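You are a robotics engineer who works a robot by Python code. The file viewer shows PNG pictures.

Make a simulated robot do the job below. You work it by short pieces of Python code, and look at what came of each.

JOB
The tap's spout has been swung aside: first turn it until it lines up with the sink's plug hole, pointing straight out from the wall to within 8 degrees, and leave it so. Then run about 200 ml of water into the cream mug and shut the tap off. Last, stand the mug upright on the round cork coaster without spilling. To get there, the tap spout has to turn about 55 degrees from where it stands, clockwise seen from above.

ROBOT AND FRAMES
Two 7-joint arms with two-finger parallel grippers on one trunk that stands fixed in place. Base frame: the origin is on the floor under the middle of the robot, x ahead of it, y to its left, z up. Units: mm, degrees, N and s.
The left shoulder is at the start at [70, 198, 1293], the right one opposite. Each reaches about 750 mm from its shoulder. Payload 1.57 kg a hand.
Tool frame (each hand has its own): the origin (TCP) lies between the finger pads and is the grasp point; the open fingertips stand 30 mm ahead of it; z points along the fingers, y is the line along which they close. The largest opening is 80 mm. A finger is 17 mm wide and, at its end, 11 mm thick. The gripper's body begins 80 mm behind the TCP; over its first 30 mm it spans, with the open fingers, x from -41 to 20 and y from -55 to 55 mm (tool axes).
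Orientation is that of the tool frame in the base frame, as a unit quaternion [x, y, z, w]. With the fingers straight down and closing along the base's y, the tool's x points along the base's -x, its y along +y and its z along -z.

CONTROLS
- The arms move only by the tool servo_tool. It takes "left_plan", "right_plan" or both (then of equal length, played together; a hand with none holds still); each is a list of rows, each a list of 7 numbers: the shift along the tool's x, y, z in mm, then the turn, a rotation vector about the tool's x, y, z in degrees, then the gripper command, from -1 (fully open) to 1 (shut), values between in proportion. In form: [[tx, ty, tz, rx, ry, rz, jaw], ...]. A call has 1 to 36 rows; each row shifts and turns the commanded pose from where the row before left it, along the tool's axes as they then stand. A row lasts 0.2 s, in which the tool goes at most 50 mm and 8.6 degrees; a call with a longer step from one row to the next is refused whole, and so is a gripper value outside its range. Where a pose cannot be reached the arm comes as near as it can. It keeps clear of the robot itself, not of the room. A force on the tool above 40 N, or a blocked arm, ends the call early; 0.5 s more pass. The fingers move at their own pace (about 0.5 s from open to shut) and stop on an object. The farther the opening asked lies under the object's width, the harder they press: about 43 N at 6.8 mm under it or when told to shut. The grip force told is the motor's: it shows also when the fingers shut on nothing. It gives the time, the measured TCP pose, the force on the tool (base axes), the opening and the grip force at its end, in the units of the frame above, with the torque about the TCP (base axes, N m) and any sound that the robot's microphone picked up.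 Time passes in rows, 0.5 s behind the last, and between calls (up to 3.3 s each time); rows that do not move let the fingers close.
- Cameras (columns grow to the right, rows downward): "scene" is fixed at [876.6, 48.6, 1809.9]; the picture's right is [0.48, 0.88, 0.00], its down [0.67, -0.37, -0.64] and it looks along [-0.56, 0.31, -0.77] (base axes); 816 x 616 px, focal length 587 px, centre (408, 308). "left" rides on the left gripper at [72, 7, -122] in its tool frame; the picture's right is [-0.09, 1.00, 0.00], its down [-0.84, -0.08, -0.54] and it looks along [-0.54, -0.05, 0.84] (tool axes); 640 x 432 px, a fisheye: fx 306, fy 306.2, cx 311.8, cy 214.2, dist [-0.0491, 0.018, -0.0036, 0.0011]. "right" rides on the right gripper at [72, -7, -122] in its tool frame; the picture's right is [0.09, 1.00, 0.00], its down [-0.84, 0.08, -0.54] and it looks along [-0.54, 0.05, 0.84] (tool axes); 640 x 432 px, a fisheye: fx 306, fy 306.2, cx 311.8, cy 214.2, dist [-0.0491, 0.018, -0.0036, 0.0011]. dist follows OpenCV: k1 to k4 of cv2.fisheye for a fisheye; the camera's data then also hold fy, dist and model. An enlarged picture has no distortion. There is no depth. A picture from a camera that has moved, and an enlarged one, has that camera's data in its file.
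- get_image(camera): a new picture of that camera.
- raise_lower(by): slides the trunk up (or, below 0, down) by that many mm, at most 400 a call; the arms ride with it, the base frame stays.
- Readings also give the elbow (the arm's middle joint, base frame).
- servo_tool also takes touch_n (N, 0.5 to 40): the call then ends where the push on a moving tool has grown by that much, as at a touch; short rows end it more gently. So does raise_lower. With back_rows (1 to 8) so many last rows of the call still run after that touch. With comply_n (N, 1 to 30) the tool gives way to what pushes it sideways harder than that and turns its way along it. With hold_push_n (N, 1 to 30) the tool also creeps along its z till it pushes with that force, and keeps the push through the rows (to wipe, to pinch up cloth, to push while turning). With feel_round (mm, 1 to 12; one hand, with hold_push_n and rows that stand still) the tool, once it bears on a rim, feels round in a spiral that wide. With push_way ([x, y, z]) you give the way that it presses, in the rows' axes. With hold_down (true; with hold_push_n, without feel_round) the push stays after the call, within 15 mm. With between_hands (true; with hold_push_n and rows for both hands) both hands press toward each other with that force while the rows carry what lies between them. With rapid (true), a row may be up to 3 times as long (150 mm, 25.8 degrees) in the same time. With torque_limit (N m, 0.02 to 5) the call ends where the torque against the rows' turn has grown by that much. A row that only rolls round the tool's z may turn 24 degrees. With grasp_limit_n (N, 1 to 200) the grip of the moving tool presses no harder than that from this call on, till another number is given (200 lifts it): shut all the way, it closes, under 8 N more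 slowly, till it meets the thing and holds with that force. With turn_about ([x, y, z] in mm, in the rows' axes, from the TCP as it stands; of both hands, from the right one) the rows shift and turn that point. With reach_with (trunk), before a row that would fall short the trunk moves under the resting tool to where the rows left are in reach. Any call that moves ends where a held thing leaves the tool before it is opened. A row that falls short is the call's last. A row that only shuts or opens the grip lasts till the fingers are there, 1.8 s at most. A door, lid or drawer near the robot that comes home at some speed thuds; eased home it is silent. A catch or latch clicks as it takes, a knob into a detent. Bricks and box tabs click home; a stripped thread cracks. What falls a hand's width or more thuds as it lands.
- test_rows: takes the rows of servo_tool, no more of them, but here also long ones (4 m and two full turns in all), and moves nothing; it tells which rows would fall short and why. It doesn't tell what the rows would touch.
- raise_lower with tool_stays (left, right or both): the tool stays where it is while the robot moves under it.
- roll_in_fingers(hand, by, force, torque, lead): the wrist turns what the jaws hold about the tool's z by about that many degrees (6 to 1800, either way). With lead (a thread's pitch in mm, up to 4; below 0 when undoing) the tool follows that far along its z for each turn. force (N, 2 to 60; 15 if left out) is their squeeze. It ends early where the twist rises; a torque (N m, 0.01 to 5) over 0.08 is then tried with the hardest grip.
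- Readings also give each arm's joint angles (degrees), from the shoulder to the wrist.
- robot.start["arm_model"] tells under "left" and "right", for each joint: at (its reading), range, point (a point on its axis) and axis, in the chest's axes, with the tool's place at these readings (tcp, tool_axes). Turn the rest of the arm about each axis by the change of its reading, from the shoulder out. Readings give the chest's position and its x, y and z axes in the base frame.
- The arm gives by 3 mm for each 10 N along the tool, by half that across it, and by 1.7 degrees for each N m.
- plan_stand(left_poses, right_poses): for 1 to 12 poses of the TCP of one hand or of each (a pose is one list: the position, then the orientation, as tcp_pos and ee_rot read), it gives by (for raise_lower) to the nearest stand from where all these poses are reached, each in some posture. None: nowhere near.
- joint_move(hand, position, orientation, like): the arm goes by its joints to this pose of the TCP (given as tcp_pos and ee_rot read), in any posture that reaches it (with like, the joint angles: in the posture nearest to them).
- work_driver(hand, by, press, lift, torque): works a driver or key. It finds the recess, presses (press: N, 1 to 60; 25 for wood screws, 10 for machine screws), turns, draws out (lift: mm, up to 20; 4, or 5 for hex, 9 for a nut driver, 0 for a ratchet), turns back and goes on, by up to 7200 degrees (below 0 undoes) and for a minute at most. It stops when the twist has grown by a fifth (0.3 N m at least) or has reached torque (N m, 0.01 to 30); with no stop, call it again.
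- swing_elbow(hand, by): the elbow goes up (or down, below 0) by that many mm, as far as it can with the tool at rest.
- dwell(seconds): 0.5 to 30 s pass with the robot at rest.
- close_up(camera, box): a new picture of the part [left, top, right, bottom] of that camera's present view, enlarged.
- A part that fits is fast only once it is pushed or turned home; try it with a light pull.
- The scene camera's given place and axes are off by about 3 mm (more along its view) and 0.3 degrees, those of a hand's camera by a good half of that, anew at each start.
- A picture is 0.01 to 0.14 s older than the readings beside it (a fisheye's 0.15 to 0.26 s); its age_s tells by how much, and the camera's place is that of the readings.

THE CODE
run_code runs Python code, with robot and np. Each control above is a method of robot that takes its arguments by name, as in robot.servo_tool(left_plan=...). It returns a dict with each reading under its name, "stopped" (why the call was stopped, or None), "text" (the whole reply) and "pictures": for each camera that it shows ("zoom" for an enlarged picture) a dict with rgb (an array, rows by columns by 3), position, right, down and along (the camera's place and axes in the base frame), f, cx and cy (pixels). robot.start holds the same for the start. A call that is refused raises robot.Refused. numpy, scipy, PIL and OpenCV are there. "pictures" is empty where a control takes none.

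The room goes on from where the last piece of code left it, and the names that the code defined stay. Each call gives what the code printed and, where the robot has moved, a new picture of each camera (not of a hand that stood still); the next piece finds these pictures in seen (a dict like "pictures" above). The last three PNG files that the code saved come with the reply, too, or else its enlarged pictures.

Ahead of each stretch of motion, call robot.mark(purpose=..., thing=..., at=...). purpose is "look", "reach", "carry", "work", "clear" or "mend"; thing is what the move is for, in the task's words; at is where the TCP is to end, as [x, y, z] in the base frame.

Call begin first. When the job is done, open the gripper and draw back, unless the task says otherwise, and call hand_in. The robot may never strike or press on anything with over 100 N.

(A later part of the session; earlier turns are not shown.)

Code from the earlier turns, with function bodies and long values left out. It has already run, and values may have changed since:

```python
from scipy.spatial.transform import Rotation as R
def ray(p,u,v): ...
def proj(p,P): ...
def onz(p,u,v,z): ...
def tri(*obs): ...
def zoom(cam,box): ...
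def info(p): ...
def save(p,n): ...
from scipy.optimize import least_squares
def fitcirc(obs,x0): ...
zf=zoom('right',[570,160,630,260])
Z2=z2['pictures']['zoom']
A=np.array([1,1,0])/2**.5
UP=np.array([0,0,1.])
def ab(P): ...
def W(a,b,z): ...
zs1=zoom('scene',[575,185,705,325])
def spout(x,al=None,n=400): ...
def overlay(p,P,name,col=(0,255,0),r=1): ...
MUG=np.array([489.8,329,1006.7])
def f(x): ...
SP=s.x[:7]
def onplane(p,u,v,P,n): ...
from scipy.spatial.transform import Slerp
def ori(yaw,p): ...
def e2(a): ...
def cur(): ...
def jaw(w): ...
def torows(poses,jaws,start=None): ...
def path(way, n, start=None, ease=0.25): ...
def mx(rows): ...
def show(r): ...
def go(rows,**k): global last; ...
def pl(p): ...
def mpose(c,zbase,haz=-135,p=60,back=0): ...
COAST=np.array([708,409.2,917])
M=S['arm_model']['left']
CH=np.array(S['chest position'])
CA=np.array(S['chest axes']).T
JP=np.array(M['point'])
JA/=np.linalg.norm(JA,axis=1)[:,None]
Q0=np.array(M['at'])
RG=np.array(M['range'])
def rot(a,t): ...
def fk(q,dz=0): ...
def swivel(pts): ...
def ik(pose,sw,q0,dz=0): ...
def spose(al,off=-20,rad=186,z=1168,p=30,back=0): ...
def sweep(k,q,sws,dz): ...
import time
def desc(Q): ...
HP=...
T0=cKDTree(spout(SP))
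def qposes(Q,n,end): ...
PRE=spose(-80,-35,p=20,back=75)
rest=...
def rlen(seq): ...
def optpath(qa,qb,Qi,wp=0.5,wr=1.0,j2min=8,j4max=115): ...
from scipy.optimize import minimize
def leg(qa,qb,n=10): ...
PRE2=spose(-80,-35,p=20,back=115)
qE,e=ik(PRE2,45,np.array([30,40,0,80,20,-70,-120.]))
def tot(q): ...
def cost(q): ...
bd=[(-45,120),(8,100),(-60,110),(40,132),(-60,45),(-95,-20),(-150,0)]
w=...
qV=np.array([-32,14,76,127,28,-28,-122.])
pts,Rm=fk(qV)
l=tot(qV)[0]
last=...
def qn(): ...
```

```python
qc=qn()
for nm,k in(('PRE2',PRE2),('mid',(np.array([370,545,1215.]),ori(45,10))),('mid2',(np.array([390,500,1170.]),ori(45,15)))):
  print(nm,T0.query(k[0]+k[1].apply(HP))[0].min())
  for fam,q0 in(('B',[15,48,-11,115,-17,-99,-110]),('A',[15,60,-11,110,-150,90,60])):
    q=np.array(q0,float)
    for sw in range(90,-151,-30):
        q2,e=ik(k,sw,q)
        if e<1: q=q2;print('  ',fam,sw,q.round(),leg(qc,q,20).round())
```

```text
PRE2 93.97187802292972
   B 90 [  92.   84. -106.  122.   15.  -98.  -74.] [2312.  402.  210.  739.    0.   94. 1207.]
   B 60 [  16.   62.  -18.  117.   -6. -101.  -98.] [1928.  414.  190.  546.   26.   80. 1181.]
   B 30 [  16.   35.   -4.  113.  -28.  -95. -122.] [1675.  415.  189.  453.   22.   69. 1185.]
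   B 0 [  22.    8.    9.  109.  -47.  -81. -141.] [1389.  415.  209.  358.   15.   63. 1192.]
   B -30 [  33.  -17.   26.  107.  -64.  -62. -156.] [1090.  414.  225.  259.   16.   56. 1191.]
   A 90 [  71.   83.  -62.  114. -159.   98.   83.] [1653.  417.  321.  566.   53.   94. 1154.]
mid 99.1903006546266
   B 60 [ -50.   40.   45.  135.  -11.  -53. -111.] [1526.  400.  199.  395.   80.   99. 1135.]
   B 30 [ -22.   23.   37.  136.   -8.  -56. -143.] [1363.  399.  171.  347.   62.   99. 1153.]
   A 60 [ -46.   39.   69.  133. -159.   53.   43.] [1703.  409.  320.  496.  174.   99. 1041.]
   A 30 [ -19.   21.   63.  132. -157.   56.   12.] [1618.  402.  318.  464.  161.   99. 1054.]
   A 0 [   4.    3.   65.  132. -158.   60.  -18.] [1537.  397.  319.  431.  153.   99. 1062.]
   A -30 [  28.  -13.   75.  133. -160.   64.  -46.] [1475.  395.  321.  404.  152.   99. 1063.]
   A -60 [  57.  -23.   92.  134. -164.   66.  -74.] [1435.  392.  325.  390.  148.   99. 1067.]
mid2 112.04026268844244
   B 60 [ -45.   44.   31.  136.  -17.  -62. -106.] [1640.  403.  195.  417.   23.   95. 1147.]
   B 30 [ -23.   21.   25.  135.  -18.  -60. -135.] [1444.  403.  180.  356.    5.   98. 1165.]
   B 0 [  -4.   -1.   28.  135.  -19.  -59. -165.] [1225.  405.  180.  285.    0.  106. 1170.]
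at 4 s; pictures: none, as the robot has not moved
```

```python
ori_top=ori
def ori(yaw,p): return ori_top(yaw,p)*R.from_euler('z',180,degrees=True)
PRE=spose(-80,-35,p=20,back=75)
KK={'pre':PRE,'sp0':spose(-80,-35,p=20),'sp1':spose(-135,-15,p=20),'post':spose(-135,-15,p=20,back=55),'premug':mpose(MUG,911,back=65),'mug':mpose(MUG,911),'over':mpose(W(660,150,0),940,-115),'sink':mpose(W(680,202,0),745,-108),'lever':(np.array([523,718,1050.]),ori(55,20)),'coast':mpose(COAST,917,-155)}
for nm,k in KK.items(): print(' ',nm,*sweep(k,np.array([30,40,0,80,20,-70,60.]),(0,25,50),0))
qB,e=ik(PRE,35,np.array([30,40,0,80,20,-70,60.]))
rest=[KK[k] for k in('sp0','sp1','post','premug','mug','over','sink')]
m1=np.array([149,15,80,120,161,5,-107.]);m2=np.array([140,15,80,120,0,-5,50.]);m3=np.array([0,15,70,120,0,-40,30.])
Qi=np.vstack([np.linspace(qc,m1,4),np.linspace(m1,m2,4)[1:],np.linspace(m2,m3,5)[1:],np.linspace(m3,qB,4)[1:]])
cands={}
for wp,wr,j2 in((0.5,1.5,10),(0.8,3,10),(1,5,15)):
    Q,c=optpath(qc,qB,Qi,wp,wr,j2min=j2,j4max=130);ps,d=qposes(Q,24,PRE);cands[wp,wr]=Q
    print(wp,wr,j2,np.round(rlen(ps)),robot.test_rows(left_plan=torows(ps+rest,-1))['text'][:190]);desc(Q)
```

```text
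pre (0, [24, 11, 13, 102, -45, -75, 41], 0) (25, [17, 32, 1, 105, -29, -86, 56], 0) (50, [14, 53, -11, 108, -13, -92, 74], 0)
  sp0 (0, [29, 16, 17, 85, -41, -64, 44], 0) (25, [22, 35, 2, 87, -27, -73, 59], 0) (50, [19, 54, -13, 91, -11, -78, 76], 0)
  sp1 (0, [5, 19, 63, 118, 35, -73, -21], 0) (25, [-17, 27, 61, 119, 43, -58, -5], 0) (50, [-41, 35, 61, 120, 45, -42, 12], 0)
  post (0, [2, 16, 70, 129, 40, -81, -20], 0) (25, [-22, 21, 69, 130, 48, -64, -6], 0) (50, [-46, 26, 70, 131, 51, -46, 9], 0)
  premug (0, [1, 1, -15, 124, -25, -107, 49], 0) (25, [4, 25, -25, 128, -5, -111, 70], 0) (50, [13, 47, -38, 132, 16, -108, 92], 0)
  mug (0, [0, 1, -9, 113, -23, -94, 49], 0) (25, [1, 24, -22, 117, -6, -98, 69], 0) (50, [9, 45, -37, 120, 11, -96, 88], 0)
  over (0, [2, 4, 33, 116, -13, -94, 28], 0) (25, [-13, 21, 26, 119, 3, -94, 48], 0) (50, [-29, 39, 24, 122, 18, -89, 67], 0)
  sink (0, [3, 5, 38, 73, -17, -54, 41], 0) (25, [-8, 18, 21, 75, -6, -56, 58], 0) (50, [-16, 33, 6, 78, 5, -55, 75], 0)
  lever (0, [37, 35, 18, 33, -40, -19, 59], 0) (25, [32, 44, -5, 35, -28, -22, 75], 0) (50, [32, 53, -29, 38, -19, -25, 91], 0)
  coast (0, [48, 14, -9, 47, 4, -66, 24], 0) (25, [48, 25, -30, 51, 22, -65, 34], 0) (50, [53, 34, -52, 55, 37, -61, 43], 0)
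0.5 1.5 10 [270. 501.] left hand would fall short: row 19, 20, 21, 22, 23, 24, 25, 26, 27, 28, 29, 30, 31 (row 19: joint 1, 5 at its end (1 is at the shoulder); short by 29.0 mm and 12.0 degrees; another posture o
[ 149.   31.  104.  126.  161.   89. -107.] el [ 179.  351. 1461.] wr [  61.  510. 1244.] tcp [ 185.  678. 1267.] yaw/pitch [53. -6.] sw -149.0
[132.  21.  98. 121. 154.  72. -94.] el [ 239.  315. 1439.] wr [  88.  537. 1318.] tcp [ 208.  705. 1281.] yaw/pitch [54. 10.] sw -130.0
[114.  14.  92. 114. 146.  56. -81.] el [ 285.  287. 1390.] wr [ 152.  550. 1369.] tcp [ 233.  728. 1293.] yaw/pitch [65. 21.] sw -109.0
[ 98.  11.  86. 106. 135.  42. -66.] el [ 307.  273. 1331.] wr [ 232.  554. 1383.] tcp [ 260.  746. 1301.] yaw/pitch [82. 23.] sw -90.0
[ 84.  10.  80.  98. 120.  28. -50.] el [ 311.  269. 1274.] wr [ 304.  555. 1355.] tcp [ 285.  758. 1305.] yaw/pitch [95. 14.] sw -74.0
[ 71.  10.  75.  93. 102.  15. -34.] el [ 301.  269. 1222.] wr [ 345.  554. 1296.] tcp [ 309.  760. 1306.] yaw/pitch [100.  -3.] sw -63.0
[ 60.  10.  72.  92.  82.   3. -18.] el [ 282.  269. 1178.] wr [ 343.  554. 1236.] tcp [ 331.  752. 1305.] yaw/pitch [ 93. -19.] sw -54.0
[48. 10. 69. 96. 62. -9. -3.] el [ 257.  268. 1140.] wr [ 312.  553. 1200.] tcp [ 353.  733. 1301.] yaw/pitch [ 77. -29.] sw -45.0
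[ 39.  10.  63. 101.  42. -21.  11.] el [ 231.  266. 1112.] wr [ 279.  544. 1202.] tcp [ 377.  704. 1297.] yaw/pitch [ 59. -27.] sw -35.0
[ 30.  10.  56. 109.  23. -33.  24.] el [ 206.  266. 1093.] wr [ 262.  520. 1230.] tcp [ 400.  666. 1291.] yaw/pitch [ 47. -17.] sw -25.0
[ 23.  13.  45. 114.   6. -46.  35.] el [ 180.  275. 1081.] wr [ 269.  483. 1267.] tcp [ 424.  623. 1282.] yaw/pitch [42. -4.] sw -13.0
[ 17.  20.  32. 117.  -8. -60.  45.] el [ 159.  297. 1080.] wr [ 298.  435. 1295.] tcp [ 448.  580. 1267.] yaw/pitch [44.  8.] sw 1.0
[ 14.  30.  16. 114. -18. -75.  54.] el [ 147.  329. 1092.] wr [ 344.  385. 1298.] tcp [ 468.  543. 1236.] yaw/pitch [52. 17.] sw 18.0
[ 16.  40.  -4. 106. -23. -89.  63.] el [ 148.  359. 1116.] wr [ 396.  338. 1266.] tcp [ 480.  516. 1194.] yaw/pitch [65. 20.] sw 35.0
0.8 3 10 [251. 426.] left hand would fall short: row 13, 14, 15, 16, 17, 18, 19, 20, 21, 26, 27, 28, 30, 31 (row 13: joint 5 at its end (1 is at the shoulder); short by 4.0 mm and 6.0 degrees; another posture of
[ 149.   31.  104.  126.  161.   89. -107.] el [ 179.  351. 1461.] wr [  61.  510. 1244.] tcp [ 185.  678. 1267.] yaw/pitch [53. -6.] sw -149.0
[ 150.   22.   98.  124.  145.   69. -109.] el [ 184.  318. 1483.] wr [  77.  533. 1311.] tcp [ 209.  692. 1275.] yaw/pitch [50. 10.] sw -149.0
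[ 153.   16.   97.  117.  126.   47. -107.] el [ 180.  293. 1499.] wr [ 117.  554. 1373.] tcp [ 233.  703. 1282.] yaw/pitch [52. 25.] sw -151.0
[157.  14. 100. 110. 100.  27. -99.] el [ 169.  283. 1508.] wr [ 175.  565. 1413.] tcp [ 256.  711. 1286.] yaw/pitch [61. 37.] sw -157.0
[160.  15. 106. 105.  67.   9. -83.] el [ 158.  288. 1511.] wr [ 234.  559. 1415.] tcp [ 277.  716. 1283.] yaw/pitch [75. 39.] sw -166.0
[160.  17. 110. 103.  31.  -5. -64.] el [ 158.  296. 1508.] wr [ 266.  539. 1380.] tcp [ 293.  719. 1275.] yaw/pitch [81. 30.] sw -171.0
[151.  16. 109. 103.   1. -18. -43.] el [ 191.  293. 1493.] wr [ 267.  525. 1331.] tcp [ 305.  720. 1264.] yaw/pitch [79. 18.] sw -164.0
[132.  13. 101. 102. -20. -33. -20.] el [ 251.  279. 1448.] wr [ 243.  526. 1295.] tcp [ 314.  719. 1255.] yaw/pitch [70. 11.] sw -141.0
[104.  10.  87. 101. -27. -53.   0.] el [ 304.  269. 1355.] wr [ 216.  539. 1294.] tcp [ 324.  713. 1250.] yaw/pitch [58. 12.] sw -108.0
[ 73.  10.  68. 103. -23. -69.  19.] el [ 304.  267. 1233.] wr [ 219.  532. 1316.] tcp [ 339.  691. 1248.] yaw/pitch [53. 19.] sw -69.0
[ 48.  10.  51. 109. -21. -75.  32.] el [ 261.  263. 1143.] wr [ 251.  490. 1324.] tcp [ 362.  649. 1244.] yaw/pitch [55. 23.] sw -38.0
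[ 28.  14.  35. 115. -22. -80.  42.] el [ 203.  275. 1094.] wr [ 290.  436. 1319.] tcp [ 390.  600. 1234.] yaw/pitch [59. 24.] sw -12.0
[ 16.  25.  18. 114. -24. -84.  53.] el [ 157.  311. 1086.] wr [ 338.  382. 1301.] tcp [ 430.  552. 1219.] yaw/pitch [61. 23.] sw 12.0
[ 16.  40.  -4. 106. -23. -89.  63.] el [ 148.  359. 1116.] wr [ 396.  338. 1266.] tcp [ 480.  516. 1194.] yaw/pitch [65. 20.] sw 35.0
1 5 15 [241. 482.] left hand would fall short: row 26, 27, 28, 30, 31 (row 26: joint 5, 7 at its end (1 is at the shoulder); short by 140.0 mm and 29.0 degrees; another posture of the arm reaches the last pose
[ 149.   31.  104.  126.  161.   89. -107.] el [ 179.  351. 1461.] wr [  61.  510. 1244.] tcp [ 185.  678. 1267.] yaw/pitch [53. -6.] sw -149.0
[ 150.   25.  100.  121.  149.   71. -113.] el [ 181.  329. 1478.] wr [  80.  539. 1297.] tcp [ 215.  698. 1275.] yaw/pitch [50.  6.] sw -150.0
[ 152.   21.  100.  114.  134.   52. -117.] el [ 178.  313. 1490.] wr [ 116.  566. 1350.] tcp [ 244.  718. 1281.] yaw/pitch [50. 19.] sw -152.0
[ 156.   20.  102.  105.  114.   33. -115.] el [ 169.  309. 1496.] wr [ 167.  587. 1393.] tcp [ 272.  734. 1285.] yaw/pitch [54. 31.] sw -157.0
[ 160.   23.  108.   96.   82.   15. -102.] el [ 153.  320. 1497.] wr [ 225.  595. 1410.] tcp [ 298.  746. 1283.] yaw/pitch [64. 37.] sw -168.0
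[160.  26. 112.  90.  41.   3. -80.] el [ 153.  332. 1490.] wr [ 271.  584. 1390.] tcp [ 318.  752. 1273.] yaw/pitch [74. 34.] sw -176.0
[158.  28. 113.  88.  -0.  -5. -54.] el [ 160.  339. 1482.] wr [ 279.  569. 1348.] tcp [ 329.  752. 1258.] yaw/pitch [75. 26.] sw -177.0
[141.  23. 108.  86. -32. -17. -23.] el [ 214.  322. 1459.] wr [ 268.  563. 1308.] tcp [ 334.  751. 1243.] yaw/pitch [71. 18.] sw -157.0
[107.  15.  91.  85. -41. -38.  10.] el [ 294.  290. 1363.] wr [ 251.  568. 1299.] tcp [ 340.  747. 1235.] yaw/pitch [63. 18.] sw -113.0
[ 66.  15.  64.  90. -29. -60.  34.] el [ 290.  287. 1210.] wr [ 255.  557. 1310.] tcp [ 352.  726. 1231.] yaw/pitch [60. 22.] sw -60.0
[ 41.  15.  49. 100. -24. -68.  44.] el [ 240.  283. 1129.] wr [ 279.  509. 1306.] tcp [ 370.  680. 1225.] yaw/pitch [62. 23.] sw -29.0
[ 24.  18.  34. 108. -24. -74.  51.] el [ 185.  291. 1089.] wr [ 308.  451. 1297.] tcp [ 395.  624. 1216.] yaw/pitch [64. 23.] sw -6.0
[ 13.  27.  18. 111. -25. -82.  57.] el [ 147.  319. 1086.] wr [ 346.  392. 1285.] tcp [ 430.  567. 1206.] yaw/pitch [64. 22.] sw 15.0
[ 16.  40.  -4. 106. -23. -89.  63.] el [ 148.  359. 1116.] wr [ 396.  338. 1266.] tcp [ 480.  516. 1194.] yaw/pitch [65. 20.] sw 35.0
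at 4 s; pictures: scene
```

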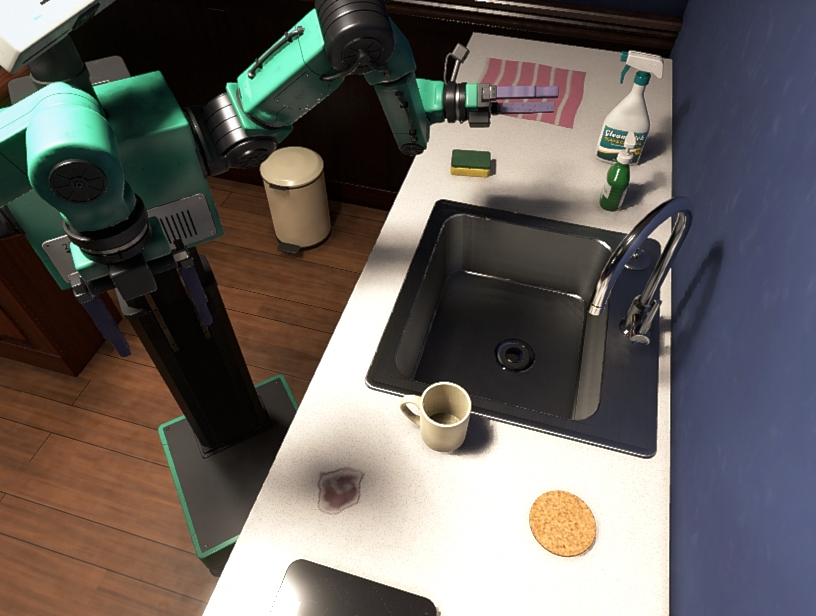

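```python
for P,y,p in(((464,482,1207),65,20),((450,500,1210),45,10),((420,540,1230),35,5),((390,580,1260),30,0),((360,620,1280),35,-5),((340,660,1290),40,-10)):
    k=(np.array(P,float),ori(y,p));print(P,y,p,T0.query(k[0]+k[1].apply(HP))[0].min().round(),'C:',[(o[0],o[2]) for o in sweep(k,np.array([149,20,110,120,150,80,80.]),(-170,-150,-120),0)])
    for sw in(45,30,15,0):
        q,e=ik(k,sw,np.array([15,30,20,115,0,-70,40.]));print('    ',sw,q.round(),round(e),leg(qc,q,20).round())
```

```text
(464, 482, 1207) 65 20 94.0 C: [(-170, 65), (-150, 56), (-120, 55)]
     45 [ 15.  48. -11. 115. -17. -99.  70.] 0 [1806.  366.  188.  500.   25.   74. 1182.]
     30 [ 16.  35.  -4. 113. -28. -95.  59.] 0 [1675.  354.  189.  453.   22.   69. 1185.]
     15 [ 18.  21.   2. 111. -38. -89.  48.] 0 [1536.  342.  199.  404.   18.   65. 1189.]
     0 [ 22.   8.   9. 109. -48. -81.  39.] 0 [1390.  331.  209.  358.   15.   63. 1192.]
(450, 500, 1210) 45 10 78.0 C: [(-170, 58), (-150, 54), (-120, 48)]
     45 [-17.  43.  17. 126. -19. -65.  63.] 0 [1625.  342.  180.  424.   48.   69. 1162.]
     30 [ -8.  31.  17. 125. -22. -63.  49.] 0 [1515.  333.  183.  389.   39.   70. 1171.]
     15 [ -1.  18.  19. 125. -24. -61.  36.] 0 [1397.  325.  185.  352.   34.   70. 1176.]
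     0 [  7.   6.  22. 125. -26. -58.  22.] 0 [1275.  317.  187.  313.   29.   71. 1181.]
(420, 540, 1230) 35 5 81.0 C: [(-170, 16), (-150, 20), (-120, 30)]
     45 [-30.  37.  37. 128.  -6. -42.  51.] 0 [1452.  330.  179.  371.   80.   81. 1150.]
     30 [-17.  27.  36. 129.  -0. -46.  32.] 0 [1364.  322.  167.  344.   70.   81. 1160.]
     15 [ -6.  18.  36. 130.   3. -50.  16.] 0 [1276.  316.  158.  316.   63.   81. 1167.]
     0 [  5.   8.  38. 130.   5. -54.  -0.] 0 [1191.  310.  156.  286.   57.   81. 1173.]
(390, 580, 1260) 30 0 85.0 C: [(-170, 0), (-150, 0), (-120, 14)]
     45 [-35.  35.  52. 126.  15. -30.  35.] 0 [1327.  320.  184.  344.  114.   85. 1146.]
     30 [-20.  28.  50. 128.  24. -39.  15.] 0 [1261.  313.  169.  324.  105.   85. 1155.]
     15 [ -7.  21.  51. 129.  28. -47.  -0.] 0 [1202.  308.  156.  305.   99.   85. 1161.]
     0 [  6.  14.  52. 129.  29. -56. -13.] 0 [1148.  305.  144.  285.   97.   85. 1163.]
(360, 620, 1280) 35 -5 96.0 C: [(-170, 0), (-150, 0), (-120, 18)]
     45 [-36.  34.  56. 121.  10. -24.  40.] 0 [1261.  315.  185.  333.  128.   96. 1139.]
     30 [-21.  29.  56. 124.  23. -33.  16.] 0 [1193.  307.  171.  314.  117.   96. 1150.]
     15 [ -8.  23.  56. 125.  30. -42.  -1.] 0 [1139.  302.  157.  297.  112.   96. 1155.]
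     0 [  6.  17.  58. 125.  32. -51. -15.] 0 [1092.  298.  143.  280.  111.   96. 1156.]
(340, 660, 1290) 40 -10 105.0 C: [(-170, 0), (-150, 4), (-120, 24)]
     45 [-36.  36.  58. 111.  -6. -16.  55.] 0 [1221.  315.  185.  322.  139.  105. 1128.]
     30 [-21.  30.  57. 116.  17. -24.  21.] 0 [1134.  302.  170.  300.  123.  105. 1144.]
     15 [ -7.  25.  59. 118.  29. -33.  -1.] 0 [1074.  295.  157.  283.  116.  105. 1151.]
     0 [  6.  20.  61. 119.  33. -42. -17.] 0 [1027.  291.  143.  268.  114.  105. 1153.]
at 4 s; pictures: none, as the robot has not moved
```

```python
def fkJ(q,dz=0):
    Rm=np.eye(3);t=np.zeros(3);pts=[];ax=[]
    for i in range(7):
        pts.append(Rm@JP[i]+t);ax.append(Rm@JA[i])
        r=rot(JA[i],np.radians(q[i]-Q0[i]));t=t+Rm@(JP[i]-r@JP[i]);Rm=Rm@r
    p=Rm@np.array(M['tcp'])+t;ax=np.array(ax);pts=np.array(pts)
    J=np.vstack([CA@np.cross(ax,p-pts).T/1000,CA@ax.T])
    return CA@p+CH+UP*dz,CA@Rm@np.array(M['tool_axes']).T,J
def simul(q,poses,lam=0.03,start=None,dz=0):
    q=q.copy();out=[];a=start or cur()
    for b in poses:
        n=max(1,int(np.ceil(max(np.degrees((a[1].inv()*b[1]).magnitude())/4,np.linalg.norm(b[0]-a[0])/20))));sl=Slerp([0,1],R.concatenate([a[1],b[1]]))
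        for s in np.arange(1,n+1)/n:
            P=a[0]+(b[0]-a[0])*s;Q=sl(s).as_matrix()
            for it in range(4):
                p,Rm,J=fkJ(q,dz);e=np.r_[(P-p)/1000,R.from_matrix(Q@Rm.T).as_rotvec()]
                q=np.clip(q+np.degrees(J.T@np.linalg.solve(J@J.T+lam**2*np.eye(6),e)),RG[:,0],RG[:,1])
        out.append((q.copy(),np.linalg.norm(e[:3])*1000,swivel(fk(q,dz)[0])));a=b
    return out
for k,Q in cands.items():
    ps,d=qposes(Q,24,PRE);o=simul(qc,ps+rest[:2]);print(k)
    for i in list(range(1,26,2)):print('  ',i+1,o[i][0].round(),round(o[i][1]),round(o[i][2]))
```

```text
(0.5, 1.5)
   2 [ 140.   21.   99.  120.  151.   66. -101.] 0 -139
   4 [130.  13.  98. 113. 144.  42. -96.] 0 -128
   6 [118.   9.  99. 103. 140.  19. -92.] 0 -115
   8 [100.   8.  97.  93. 141.   3. -90.] 0 -97
   10 [ 77.   9.  89.  87. 144.  -6. -85.] 0 -71
   12 [ 51.  13.  77.  86. 147.  -6. -77.] 0 -41
   14 [ 24.  21.  66.  91. 153.  -1. -71.] 0 -8
   16 [ -4.  34.  59.  98. 164.  10. -68.] 0 27
   18 [-50.  55.  69. 109. 164.  30. -51.] 14 71
   20 [-66.  63.  84. 119. 164.  49. -77.] 107 79
   22 [ -21.   65.   47.  123.  164.   77. -106.] 129 65
   24 [  16.   29.   22.  116.  157.   86. -146.] 0 25
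   26 [ -42.   26.   88.  141.  164.   65. -172.] 278 48
(0.8, 3)
   2 [ 140.   22.   98.  123.  148.   74. -103.] 0 -139
   4 [133.  17.  92. 116. 130.  62. -95.] 0 -129
   6 [125.  13.  88. 108. 113.  53. -87.] 0 -119
   8 [114.   9.  87. 105. 108.  45. -89.] 0 -108
   10 [  99.    4.   90.  108.  130.   37. -111.] 0 -93
   12 [  77.    4.   88.  109.  160.   42. -132.] 0 -71
   14 [  65.    8.   89.  108.  164.   54. -154.] 49 -60
   16 [  71.   11.   90.  108.  164.   67. -172.] 40 -66
   18 [  56.    7.   77.  115.  164.   74. -172.] 23 -46
   20 [  41.    2.   63.  122.  164.   75. -172.] 2 -29
   22 [  32.   -1.   49.  125.  154.   73. -172.] 0 -19
   24 [  28.   -3.   36.  119.  140.   68. -171.] 0 -14
   26 [ -42.   26.   88.  141.  164.   65. -172.] 278 48
(1, 5)
   2 [ 140.   25.  101.  120.  152.   75. -107.] 0 -139
   4 [ 132.   21.   96.  112.  138.   63. -104.] 0 -130
   6 [125.  19.  91. 101. 121.  55. -97.] 0 -120
   8 [116.  17.  89.  94. 111.  48. -96.] 0 -110
   10 [ 104.   13.   91.   95.  122.   39. -112.] 0 -98
   12 [  86.   11.   91.   97.  150.   41. -137.] 0 -80
   14 [  72.   14.   89.   96.  164.   49. -157.] 11 -65
   16 [  70.   14.   86.   99.  164.   59. -172.] 0 -62
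   18 [  53.    6.   75.  110.  163.   64. -172.] 0 -43
   20 [  41.   -0.   63.  118.  159.   66. -172.] 0 -30
   22 [  32.   -4.   50.  122.  151.   67. -172.] 0 -22
   24 [  29.   -4.   37.  119.  140.   67. -172.] 0 -16
   26 [ -42.   26.   88.  141.  164.   65. -172.] 278 48
at 4 s; pictures: none, as the robot has not moved
```

```python
def nullv(q):
    J=fkJ(q)[2];n=np.array([(-1)**i*np.linalg.det(np.delete(J,i,1)) for i in range(7)]);return n/np.linalg.norm(n)
def optpath2(qa,qb,Qi,wp=0.5,wr=1.0,wn=8,j2min=12,j4max=128,nfev=40):
    N=len(Qi)-1
    def f(x):
        Q=np.vstack([qa,x.reshape(-1,7),qb]);F=[fk(q) for q in Q]
        P=np.array([p[0][-1] for p in F]);Rr=R.from_matrix([p[1] for p in F])
        cl=np.array([[max(0,70-T0.query(p[0][-1]+HP@p[1].T)[0].min())+max(0,p[0][-1]@A-780)+max(0,1130-p[0][-1][2])] for p in F[1:]])
        dQ=np.diff(Q,axis=0);nn=np.array([[wn*nullv((a+b)/2)@(b-a)] for a,b in zip(Q[:-1],Q[1:])])
        return np.hstack([dQ,wp*np.diff(P,axis=0),wr*(Rr[:-1].inv()*Rr[1:]).as_rotvec(degrees=True),cl,nn]).ravel()
    sp=np.zeros((N*15,(N-1)*7))
    for i in range(N): sp[i*15:(i+1)*15,max(0,i-1)*7:(i+1)*7]=1
    lo=RG[:,0]+15;hi=RG[:,1]-6;lo[1]=j2min;hi[3]=j4max
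    x0=np.clip(Qi[1:-1],lo+.1,hi-.1).ravel()
    s=least_squares(f,x0,bounds=(np.tile(lo,N-1),np.tile(hi,N-1)),max_nfev=nfev,jac_sparsity=sp)
    return np.vstack([qa,s.x.reshape(-1,7),qb]),s.cost
c2={};t0=time.time()
for wp,wr in((0.5,1),(0.8,1.5),(0.3,0.5)):
    Q=cands[0.5,1.5]
    for wn in(3,15): Q,c=optpath2(qc,qB,Q,wp,wr,wn)
    ps,d=qposes(Q,28,PRE);c2[wp,wr]=Q
    print(wp,wr,np.round(rlen(ps)),simul(qc,ps)[-1],robot.test_rows(left_plan=torows(ps+rest,-1))['text'][:190],time.time()-t0);desc(Q)
```

```text
0.5 1 [308. 509.] (array([ 16.  ,  37.64,  -2.48, 105.49, -24.77, -88.39,  61.11]), np.float64(0.001553073099346727), np.float64(32.002689988241656)) every row is in reach 5.0410144329071045
[ 149.   31.  104.  126.  161.   89. -107.] el [ 179.  351. 1461.] wr [  61.  510. 1244.] tcp [ 185.  678. 1267.] yaw/pitch [53. -6.] sw -149.0
[139.  25.  92. 118. 138.  76. -96.] el [ 211.  331. 1454.] wr [  62.  554. 1330.] tcp [ 202.  702. 1278.] yaw/pitch [46. 15.] sw -136.0
[128.  19.  87. 109. 121.  60. -83.] el [ 249.  305. 1435.] wr [ 130.  575. 1401.] tcp [ 226.  723. 1287.] yaw/pitch [57. 33.] sw -122.0
[114.  14.  85. 101. 107.  43. -67.] el [ 285.  284. 1392.] wr [ 229.  575. 1415.] tcp [ 253.  744. 1293.] yaw/pitch [82. 36.] sw -106.0
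[ 98.  12.  83.  93.  95.  27. -49.] el [ 306.  278. 1329.] wr [ 312.  572. 1370.] tcp [ 281.  766. 1293.] yaw/pitch [99. 21.] sw -91.0
[ 78.  12.  80.  88.  86.  11. -29.] el [ 304.  277. 1247.] wr [ 347.  570. 1285.] tcp [ 307.  776. 1291.] yaw/pitch [101.  -2.] sw -73.0
[51. 12. 72. 92. 84. -1. -9.] el [ 261.  277. 1149.] wr [ 326.  562. 1203.] tcp [ 332.  755. 1286.] yaw/pitch [ 88. -23.] sw -46.0
[ 37.  14.  72.  96.  78. -21.   1.] el [ 219.  283. 1109.] wr [ 275.  569. 1168.] tcp [ 354.  727. 1281.] yaw/pitch [ 63. -33.] sw -33.0
[ 26.  17.  69. 101.  67. -37.  13.] el [ 182.  296. 1091.] wr [ 232.  574. 1183.] tcp [ 375.  695. 1278.] yaw/pitch [ 40. -27.] sw -22.0
[ 20.  22.  63. 108.  53. -51.  23.] el [ 157.  314. 1087.] wr [ 213.  567. 1232.] tcp [ 396.  661. 1274.] yaw/pitch [ 27. -12.] sw -12.0
[ 16.  28.  53. 113.  38. -65.  33.] el [ 145.  335. 1096.] wr [ 230.  539. 1293.] tcp [ 421.  623. 1272.] yaw/pitch [24.  6.] sw -3.0
[ 15.  34.  37. 116.  21. -77.  44.] el [ 144.  352. 1109.] wr [ 277.  482. 1336.] tcp [ 447.  581. 1264.] yaw/pitch [30. 20.] sw 9.0
[ 15.  39.  17. 114.   0. -85.  53.] el [ 146.  361. 1117.] wr [ 341.  410. 1330.] tcp [ 469.  547. 1235.] yaw/pitch [47. 27.] sw 23.0
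[ 16.  40.  -4. 106. -23. -89.  63.] el [ 148.  359. 1116.] wr [ 396.  338. 1266.] tcp [ 480.  516. 1194.] yaw/pitch [65. 20.] sw 35.0
0.8 1.5 [303. 502.] (array([ 16.77,  33.65,  -0.36, 104.88, -27.8 , -86.94,  57.9 ]), np.float64(0.001267772620035172), np.float64(27.37660444644351)) every row is in reach 8.68752670288086
[ 149.   31.  104.  126.  161.   89. -107.] el [ 179.  351. 1461.] wr [  61.  510. 1244.] tcp [ 185.  678. 1267.] yaw/pitch [53. -6.] sw -149.0
[140.  24.  95. 119. 142.  72. -97.] el [ 213.  325. 1458.] wr [  74.  549. 1325.] tcp [ 207.  703. 1273.] yaw/pitch [49. 14.] sw -137.0
[130.  17.  91. 110. 124.  53. -83.] el [ 248.  300. 1440.] wr [ 143.  572. 1388.] tcp [ 233.  727. 1279.] yaw/pitch [60. 31.] sw -125.0
[117.  13.  90. 100. 108.  36. -66.] el [ 281.  283. 1402.] wr [ 239.  578. 1400.] tcp [ 261.  749. 1280.] yaw/pitch [83. 35.] sw -112.0
[101.  12.  89.  92.  92.  20. -47.] el [ 304.  278. 1340.] wr [ 318.  575. 1352.] tcp [ 288.  769. 1279.] yaw/pitch [99. 20.] sw -98.0
[ 78.  12.  83.  87.  83.   6. -25.] el [ 305.  277. 1249.] wr [ 348.  571. 1266.] tcp [ 313.  778. 1275.] yaw/pitch [100.  -2.] sw -77.0
[ 49.  12.  73.  91.  87.  -3. -10.] el [ 255.  277. 1142.] wr [ 323.  563. 1188.] tcp [ 335.  755. 1271.] yaw/pitch [ 86. -23.] sw -45.0
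[ 34.  12.  72.  97.  79. -21.   1.] el [ 212.  277. 1101.] wr [ 272.  564. 1156.] tcp [ 355.  722. 1266.] yaw/pitch [ 62. -32.] sw -32.0
[ 24.  15.  69. 103.  66. -37.  14.] el [ 174.  289. 1083.] wr [ 227.  567. 1174.] tcp [ 374.  687. 1263.] yaw/pitch [ 39. -25.] sw -20.0
[ 17.  20.  63. 110.  52. -53.  26.] el [ 148.  306. 1080.] wr [ 208.  557. 1227.] tcp [ 393.  649. 1261.] yaw/pitch [27. -9.] sw -10.0
[ 13.  25.  53. 117.  36. -67.  36.] el [ 136.  326. 1087.] wr [ 225.  523. 1288.] tcp [ 414.  609. 1258.] yaw/pitch [25.  8.] sw -1.0
[ 12.  32.  37. 120.  18. -79.  45.] el [ 134.  344. 1099.] wr [ 272.  466. 1328.] tcp [ 437.  569. 1249.] yaw/pitch [32. 22.] sw 10.0
[ 13.  38.  16. 116.  -2. -86.  55.] el [ 140.  357. 1111.] wr [ 337.  398. 1323.] tcp [ 461.  537. 1227.] yaw/pitch [48. 27.] sw 24.0
[ 16.  40.  -4. 106. -23. -89.  63.] el [ 148.  359. 1116.] wr [ 396.  338. 1266.] tcp [ 480.  516. 1194.] yaw/pitch [65. 20.] sw 35.0
0.3 0.5 [308. 525.] (array([ 15.9 ,  38.18,  -2.76, 105.57, -24.36, -88.58,  61.55]), np.float64(0.0013618599376738873), np.float64(32.62098321147428)) every row is in reach 13.330106735229492
[ 149.   31.  104.  126.  161.   89. -107.] el [ 179.  351. 1461.] wr [  61.  510. 1244.] tcp [ 185.  678. 1267.] yaw/pitch [53. -6.] sw -149.0
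[139.  26.  92. 118. 138.  77. -97.] el [ 209.  334. 1453.] wr [  60.  557. 1329.] tcp [ 202.  703. 1279.] yaw/pitch [46. 14.] sw -136.0
[128.  20.  86. 109. 120.  61. -83.] el [ 248.  309. 1434.] wr [ 125.  578. 1404.] tcp [ 222.  725. 1290.] yaw/pitch [57. 33.] sw -121.0
[114.  14.  83. 100. 106.  45. -68.] el [ 284.  288. 1391.] wr [ 223.  577. 1423.] tcp [ 245.  746. 1300.] yaw/pitch [83. 36.] sw -105.0
[ 97.  12.  80.  94.  95.  28. -50.] el [ 307.  278. 1325.] wr [ 306.  570. 1378.] tcp [ 269.  764. 1307.] yaw/pitch [101.  20.] sw -88.0
[ 77.  12.  77.  90.  87.  12. -32.] el [ 304.  277. 1246.] wr [ 340.  568. 1298.] tcp [ 296.  772. 1313.] yaw/pitch [102.  -4.] sw -71.0
[ 53.  15.  71.  91.  85.  -2. -14.] el [ 264.  287. 1159.] wr [ 322.  571. 1224.] tcp [ 324.  760. 1316.] yaw/pitch [ 89. -26.] sw -46.0
[ 40.  18.  71.  93.  77. -22.  -2.] el [ 224.  302. 1123.] wr [ 273.  586. 1195.] tcp [ 350.  739. 1317.] yaw/pitch [ 63. -35.] sw -34.0
[ 30.  23.  68.  98.  65. -38.  10.] el [ 188.  321. 1108.] wr [ 229.  595. 1216.] tcp [ 373.  711. 1314.] yaw/pitch [ 39. -28.] sw -23.0
[ 23.  29.  62. 103.  50. -54.  21.] el [ 163.  341. 1108.] wr [ 211.  585. 1270.] tcp [ 394.  680. 1309.] yaw/pitch [ 28. -11.] sw -12.0
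[ 19.  34.  51. 109.  34. -67.  32.] el [ 151.  356. 1115.] wr [ 231.  547. 1326.] tcp [ 416.  644. 1299.] yaw/pitch [28.  7.] sw -2.0
[ 19.  38.  35. 112.  17. -78.  43.] el [ 151.  366. 1124.] wr [ 284.  486. 1358.] tcp [ 445.  599. 1285.] yaw/pitch [35. 20.] sw 10.0
[ 18.  41.  15. 111.  -1. -85.  54.] el [ 153.  367. 1126.] wr [ 348.  412. 1339.] tcp [ 470.  556. 1249.] yaw/pitch [50. 26.] sw 24.0
[ 16.  40.  -4. 106. -23. -89.  63.] el [ 148.  359. 1116.] wr [ 396.  338. 1266.] tcp [ 480.  516. 1194.] yaw/pitch [65. 20.] sw 35.0
at 4 s; pictures: scene
```

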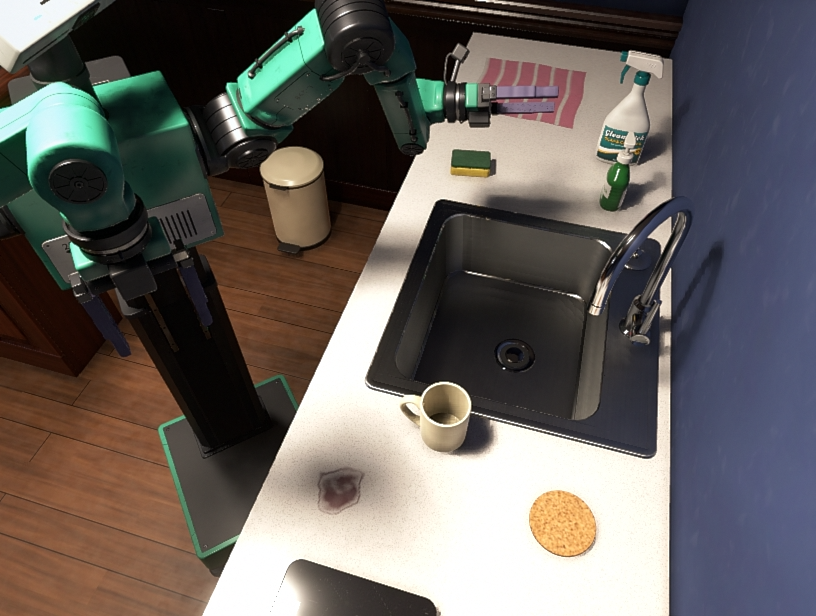

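```python
Q=c2[0.5,1];ps,d=qposes(Q,40,PRE)
G=spose(-80,-35,p=20)
ps=ps+[(PRE[0]+(G[0]-PRE[0])*s,G[1]) for s in(.27,.52,.73,.88,.97,1)]
rows=torows(ps,jaw(64));print(mx(rows),[round(T0.query(p+r.apply(HP))[0].min()) for p,r in ps])
overlay(seen['left'],spout(SP)[::20],'o1.png')
t=robot.test_rows(left_plan=rows[:30])['text'];print(t);assert 'every' in t and mx(rows)[1]<8.6
robot.mark(purpose='reach',thing="the tap's spout",at=G[0].tolist())
go(rows[:30])
assert last['stopped'] is None and qn()[5]<-25 and np.linalg.norm(cur()[0]-ps[29][0])<8
rows=torows(ps[30:],jaw(64));print(mx(rows))
t=robot.test_rows(left_plan=rows)['text'];print(t);assert 'every' in t
go(rows);print(G[0])
```

```text
(np.float64(20.2), np.float64(7.7)) [251, 242, 233, 224, 216, 208, 200, 193, 186, 179, 174, 162, 145, 130, 116, 107, 88, 76, 69, 69, 75, 85, 95, 86, 78, 71, 68, 67, 68, 70, 69, 67, 64, 62, 61, 60, 59, 59, 61, 64, 54, 50, 50, 52, 51, 50]
every row is in reach
t 10.2 stop None tcp [403.3, 649.5, 1272.1] ab [ 744.44  174.09 1272.1 ] F [-0.9, -0.6, -0.3] T [0.01, -0.01, 0.01] open 64.3 0.0 
  q [16.9, 23.9, 60.4, 109.7, 48.5, -55.0, 27.8] elbow [147.5, 320.1, 1090.8] chest [2.5, 1.9, 1292.4] None
(np.float64(20.2), np.float64(7.9))
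every row is in reach
t 13.6 stop None tcp [510.5, 581.4, 1168.3] ab [ 772.09   50.13 1168.3 ] F [0.2, 0.2, 1.0] T [-0.02, 0.01, -0.03] open 64.3 0.0 
  q [19.8, 43.8, -4.4, 89.5, -19.1, -76.0, 66.3] elbow [155.6, 373.0, 1131.9] chest [2.8, 1.8, 1292.8] None
[ 509.3   580.33 1168.  ]
at 14 s; pictures: scene, left, o1.png
```

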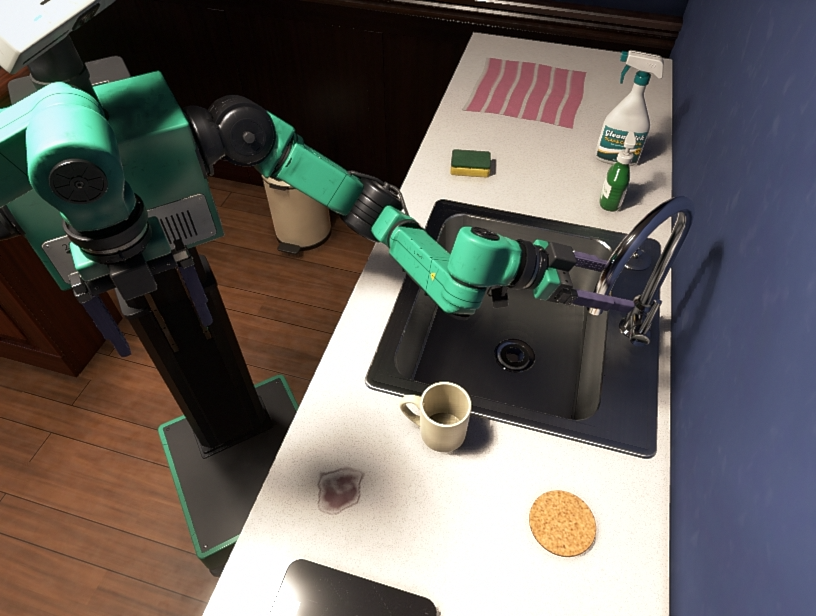

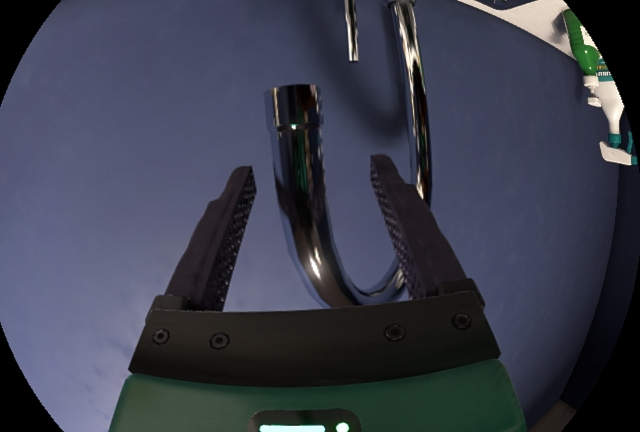

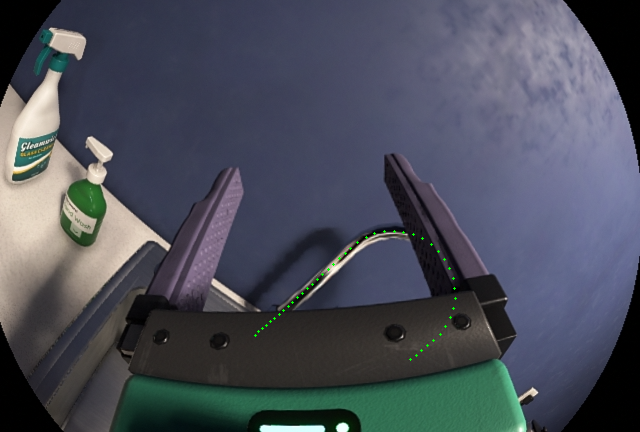

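```python
L1=seen['left']
zl=zoom('left',[230,40,450,310]);print(info(zl))
overlay(zl,np.vstack([spout(SP)[::10],cur()[0]]),'o1.png')
zl2=zoom('left',[320,2,430,80]);save(zl2,'o2.png')
```

```text
{'position': array([ 446. ,  459. , 1142.8]), 'right': array([-0.89,  0.45,  0.09]), 'down': array([-0.02, -0.23,  0.97]), 'along': array([0.46, 0.86, 0.22]), 'f': 595.9, 'cx': 244.0, 'cy': 428.4, 'age_s': 0.19, 'rgb': (640, 640, 3)}
at 14 s; pictures: o1.png, o2.png
```

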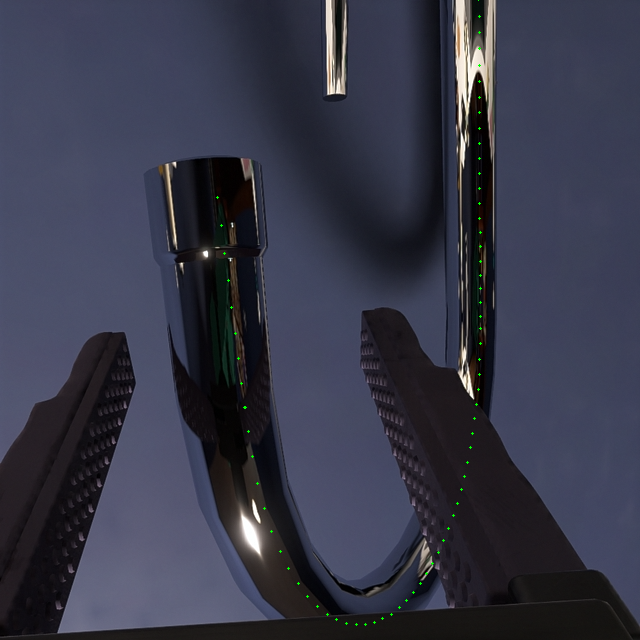

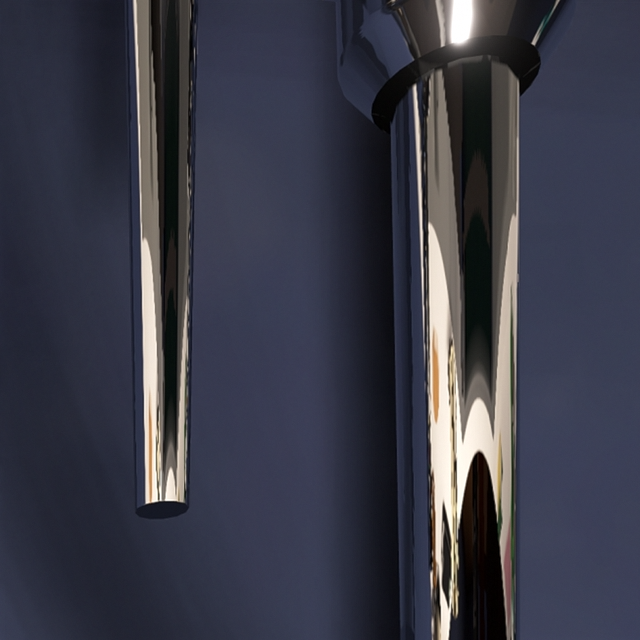

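```python
print('tip',tri((Z2,60,230),(zf,207,433),(zl,204,172)))
print('ring',tri((Z2,83,167),(zf,268,450),(zl,211,252)))
x,e=tri((Z2,556,166),(zf,340,411),(zl2,162,510));print('lever top',x,ab(x),e)
# riser axis from centre lines
def cline(obs,x0):
    def f(x):
        r=[]
        for p,u,v in obs:
            o,d=ray(p,u,v);n=np.cross(d,UP);n/=np.linalg.norm(n);r.append((np.r_[x,0]-o)@n)
        return r
    s=least_squares(f,x0);return s.x,s.fun
x,e=cline([(zl2,457,200),(zl2,460,600),(zl,471,300),(Z2,537,2),(Z2,473,131),(zs1,521,339),(zf,450,317),(zf,636,383)],[477,763]);print(x,ab(np.r_[x,0]),e)
print('tube at tcp',cline([(zl,228,407),(zs1,256,420),(zf,390,511)],[510,580]))
for u,v in((164,10),(163,250),(162,500)): print(ab(onplane(zl2,u,v,W(877.5,0,0),A)))
print(ab(onplane(zl2,135,500,W(877.5,0,0),A))-ab(onplane(zl2,189,500,W(877.5,0,0),A)))
```

```text
tip (array([ 512.4 ,  575.19, 1116.95]), [0.9, 1.4, 0.7])
ring (array([ 510.55,  576.82, 1133.49]), [1.0, 1.4, 2.0])
lever top [ 524.9   716.78 1069.2 ] [ 878.    135.68 1069.2 ] [1.1, 1.5, 2.6]
[478.96 761.82] [877.36 200.01   0.  ] [-1.64 -1.67 -1.69  0.18  0.56 -0.06  2.04  2.43]
tube at tcp (array([510.07, 575.9 ]), array([-1.49, -0.36,  1.68]))
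[877.5  138.38 989.67]
[ 877.5   135.88 1026.08]
[ 877.5   133.1  1066.54]
[  0.   -10.95   0.09]
at 14 s; pictures: none, as the robot has not moved
```

```python
AX=np.array([478,762.5,0])
def ease(n,e=0.3):
    t=(np.arange(n)+.5)/n;v=np.minimum(1,np.minimum(t,1-t)/e);return np.cumsum(v)/v.sum()
p,r=cur();ty=r.apply([0,1,0])
p1=p-ty*3.0
def about(p,r,c,axis,ang):
    q=R.from_rotvec(np.array(axis)*ang,degrees=True);return c+q.apply(p-c),q*r
arc=[about(p1,r,AX,UP,-55.3*s) for s in ease(15)]
print(p1,ab(arc[-1][0]),robot.test_rows(left_plan=torows(arc,1))['text'])
go(torows([(p1,r)]*2,1),grasp_limit_n=16)
assert 15<last['left_opening']<30
robot.mark(purpose='work',thing="the tap's spout",at=arc[-1][0].tolist())
go(torows(arc,1))
zt=zoom('scene',[500,150,720,380])
```

```text
[ 513.22  580.13 1168.29] [ 691.44  199.13 1168.29] every row is in reach
t 14.5 stop None tcp [513.7, 579.1, 1167.4] ab [ 772.73   46.24 1167.4 ] F [0.4, 0.9, 0.2] T [0.03, 0.01, 0.02] open 52.1 0.1 
  q [20.5, 43.5, -5.1, 88.8, -19.8, -75.8, 66.7] elbow [160.1, 369.1, 1129.9] chest [2.8, 1.6, 1292.8] None
Traceback (most recent call last):
  File "code33", line 12, in <module>
    assert 15<last['left_opening']<30
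           ^^^^^^^^^^^^^^^^^^^^^^^^^^
AssertionError
at 15 s; pictures: scene, left
```

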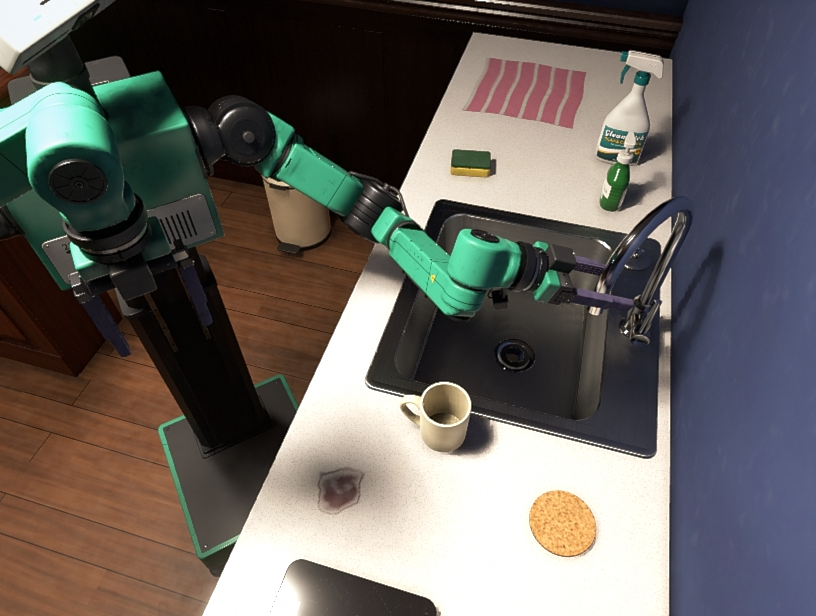

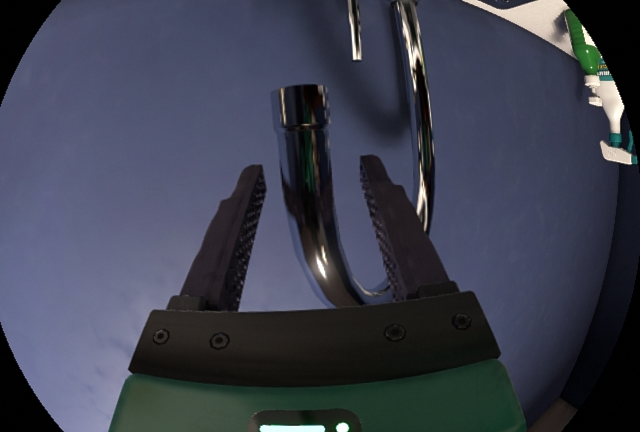

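```python
go([[0,0,0,0,0,0,1]]*4)
assert 15<last['left_opening']<30 and last['left_grasp_force']>8
p1,r=cur()
arc=[about(p1,r,AX,UP,-55.6*s) for s in ease(15)]
robot.mark(purpose='work',thing="the tap's spout",at=arc[-1][0].tolist())
go(torows(arc,1))
zt=zoom('scene',[500,150,720,380])
```

```text
t 17.4 stop None tcp [513.8, 579.2, 1167.6] ab [ 772.87   46.24 1167.6 ] F [0.5, 0.0, 0.9] T [-0.06, -0.08, -0.02] open 23.7 12.9 
  q [20.7, 43.4, -4.8, 88.8, -19.3, -75.9, 66.3] elbow [160.2, 371.2, 1130.2] chest [2.8, 1.5, 1292.8] None
t 20.8 stop None tcp [347.1, 628.6, 1168.1] ab [ 689.92  199.05 1168.1 ] F [-0.3, -0.4, -0.3] T [-0.19, 0.06, -0.11] open 23.7 13.5 
  q [-45.0, 41.3, 73.6, 107.3, 91.0, -48.8, -28.5] elbow [-45.4, 382.3, 1168.2] chest [2.2, 1.6, 1293.1] None
at 21 s; pictures: scene, left, 163_zoom.png
```

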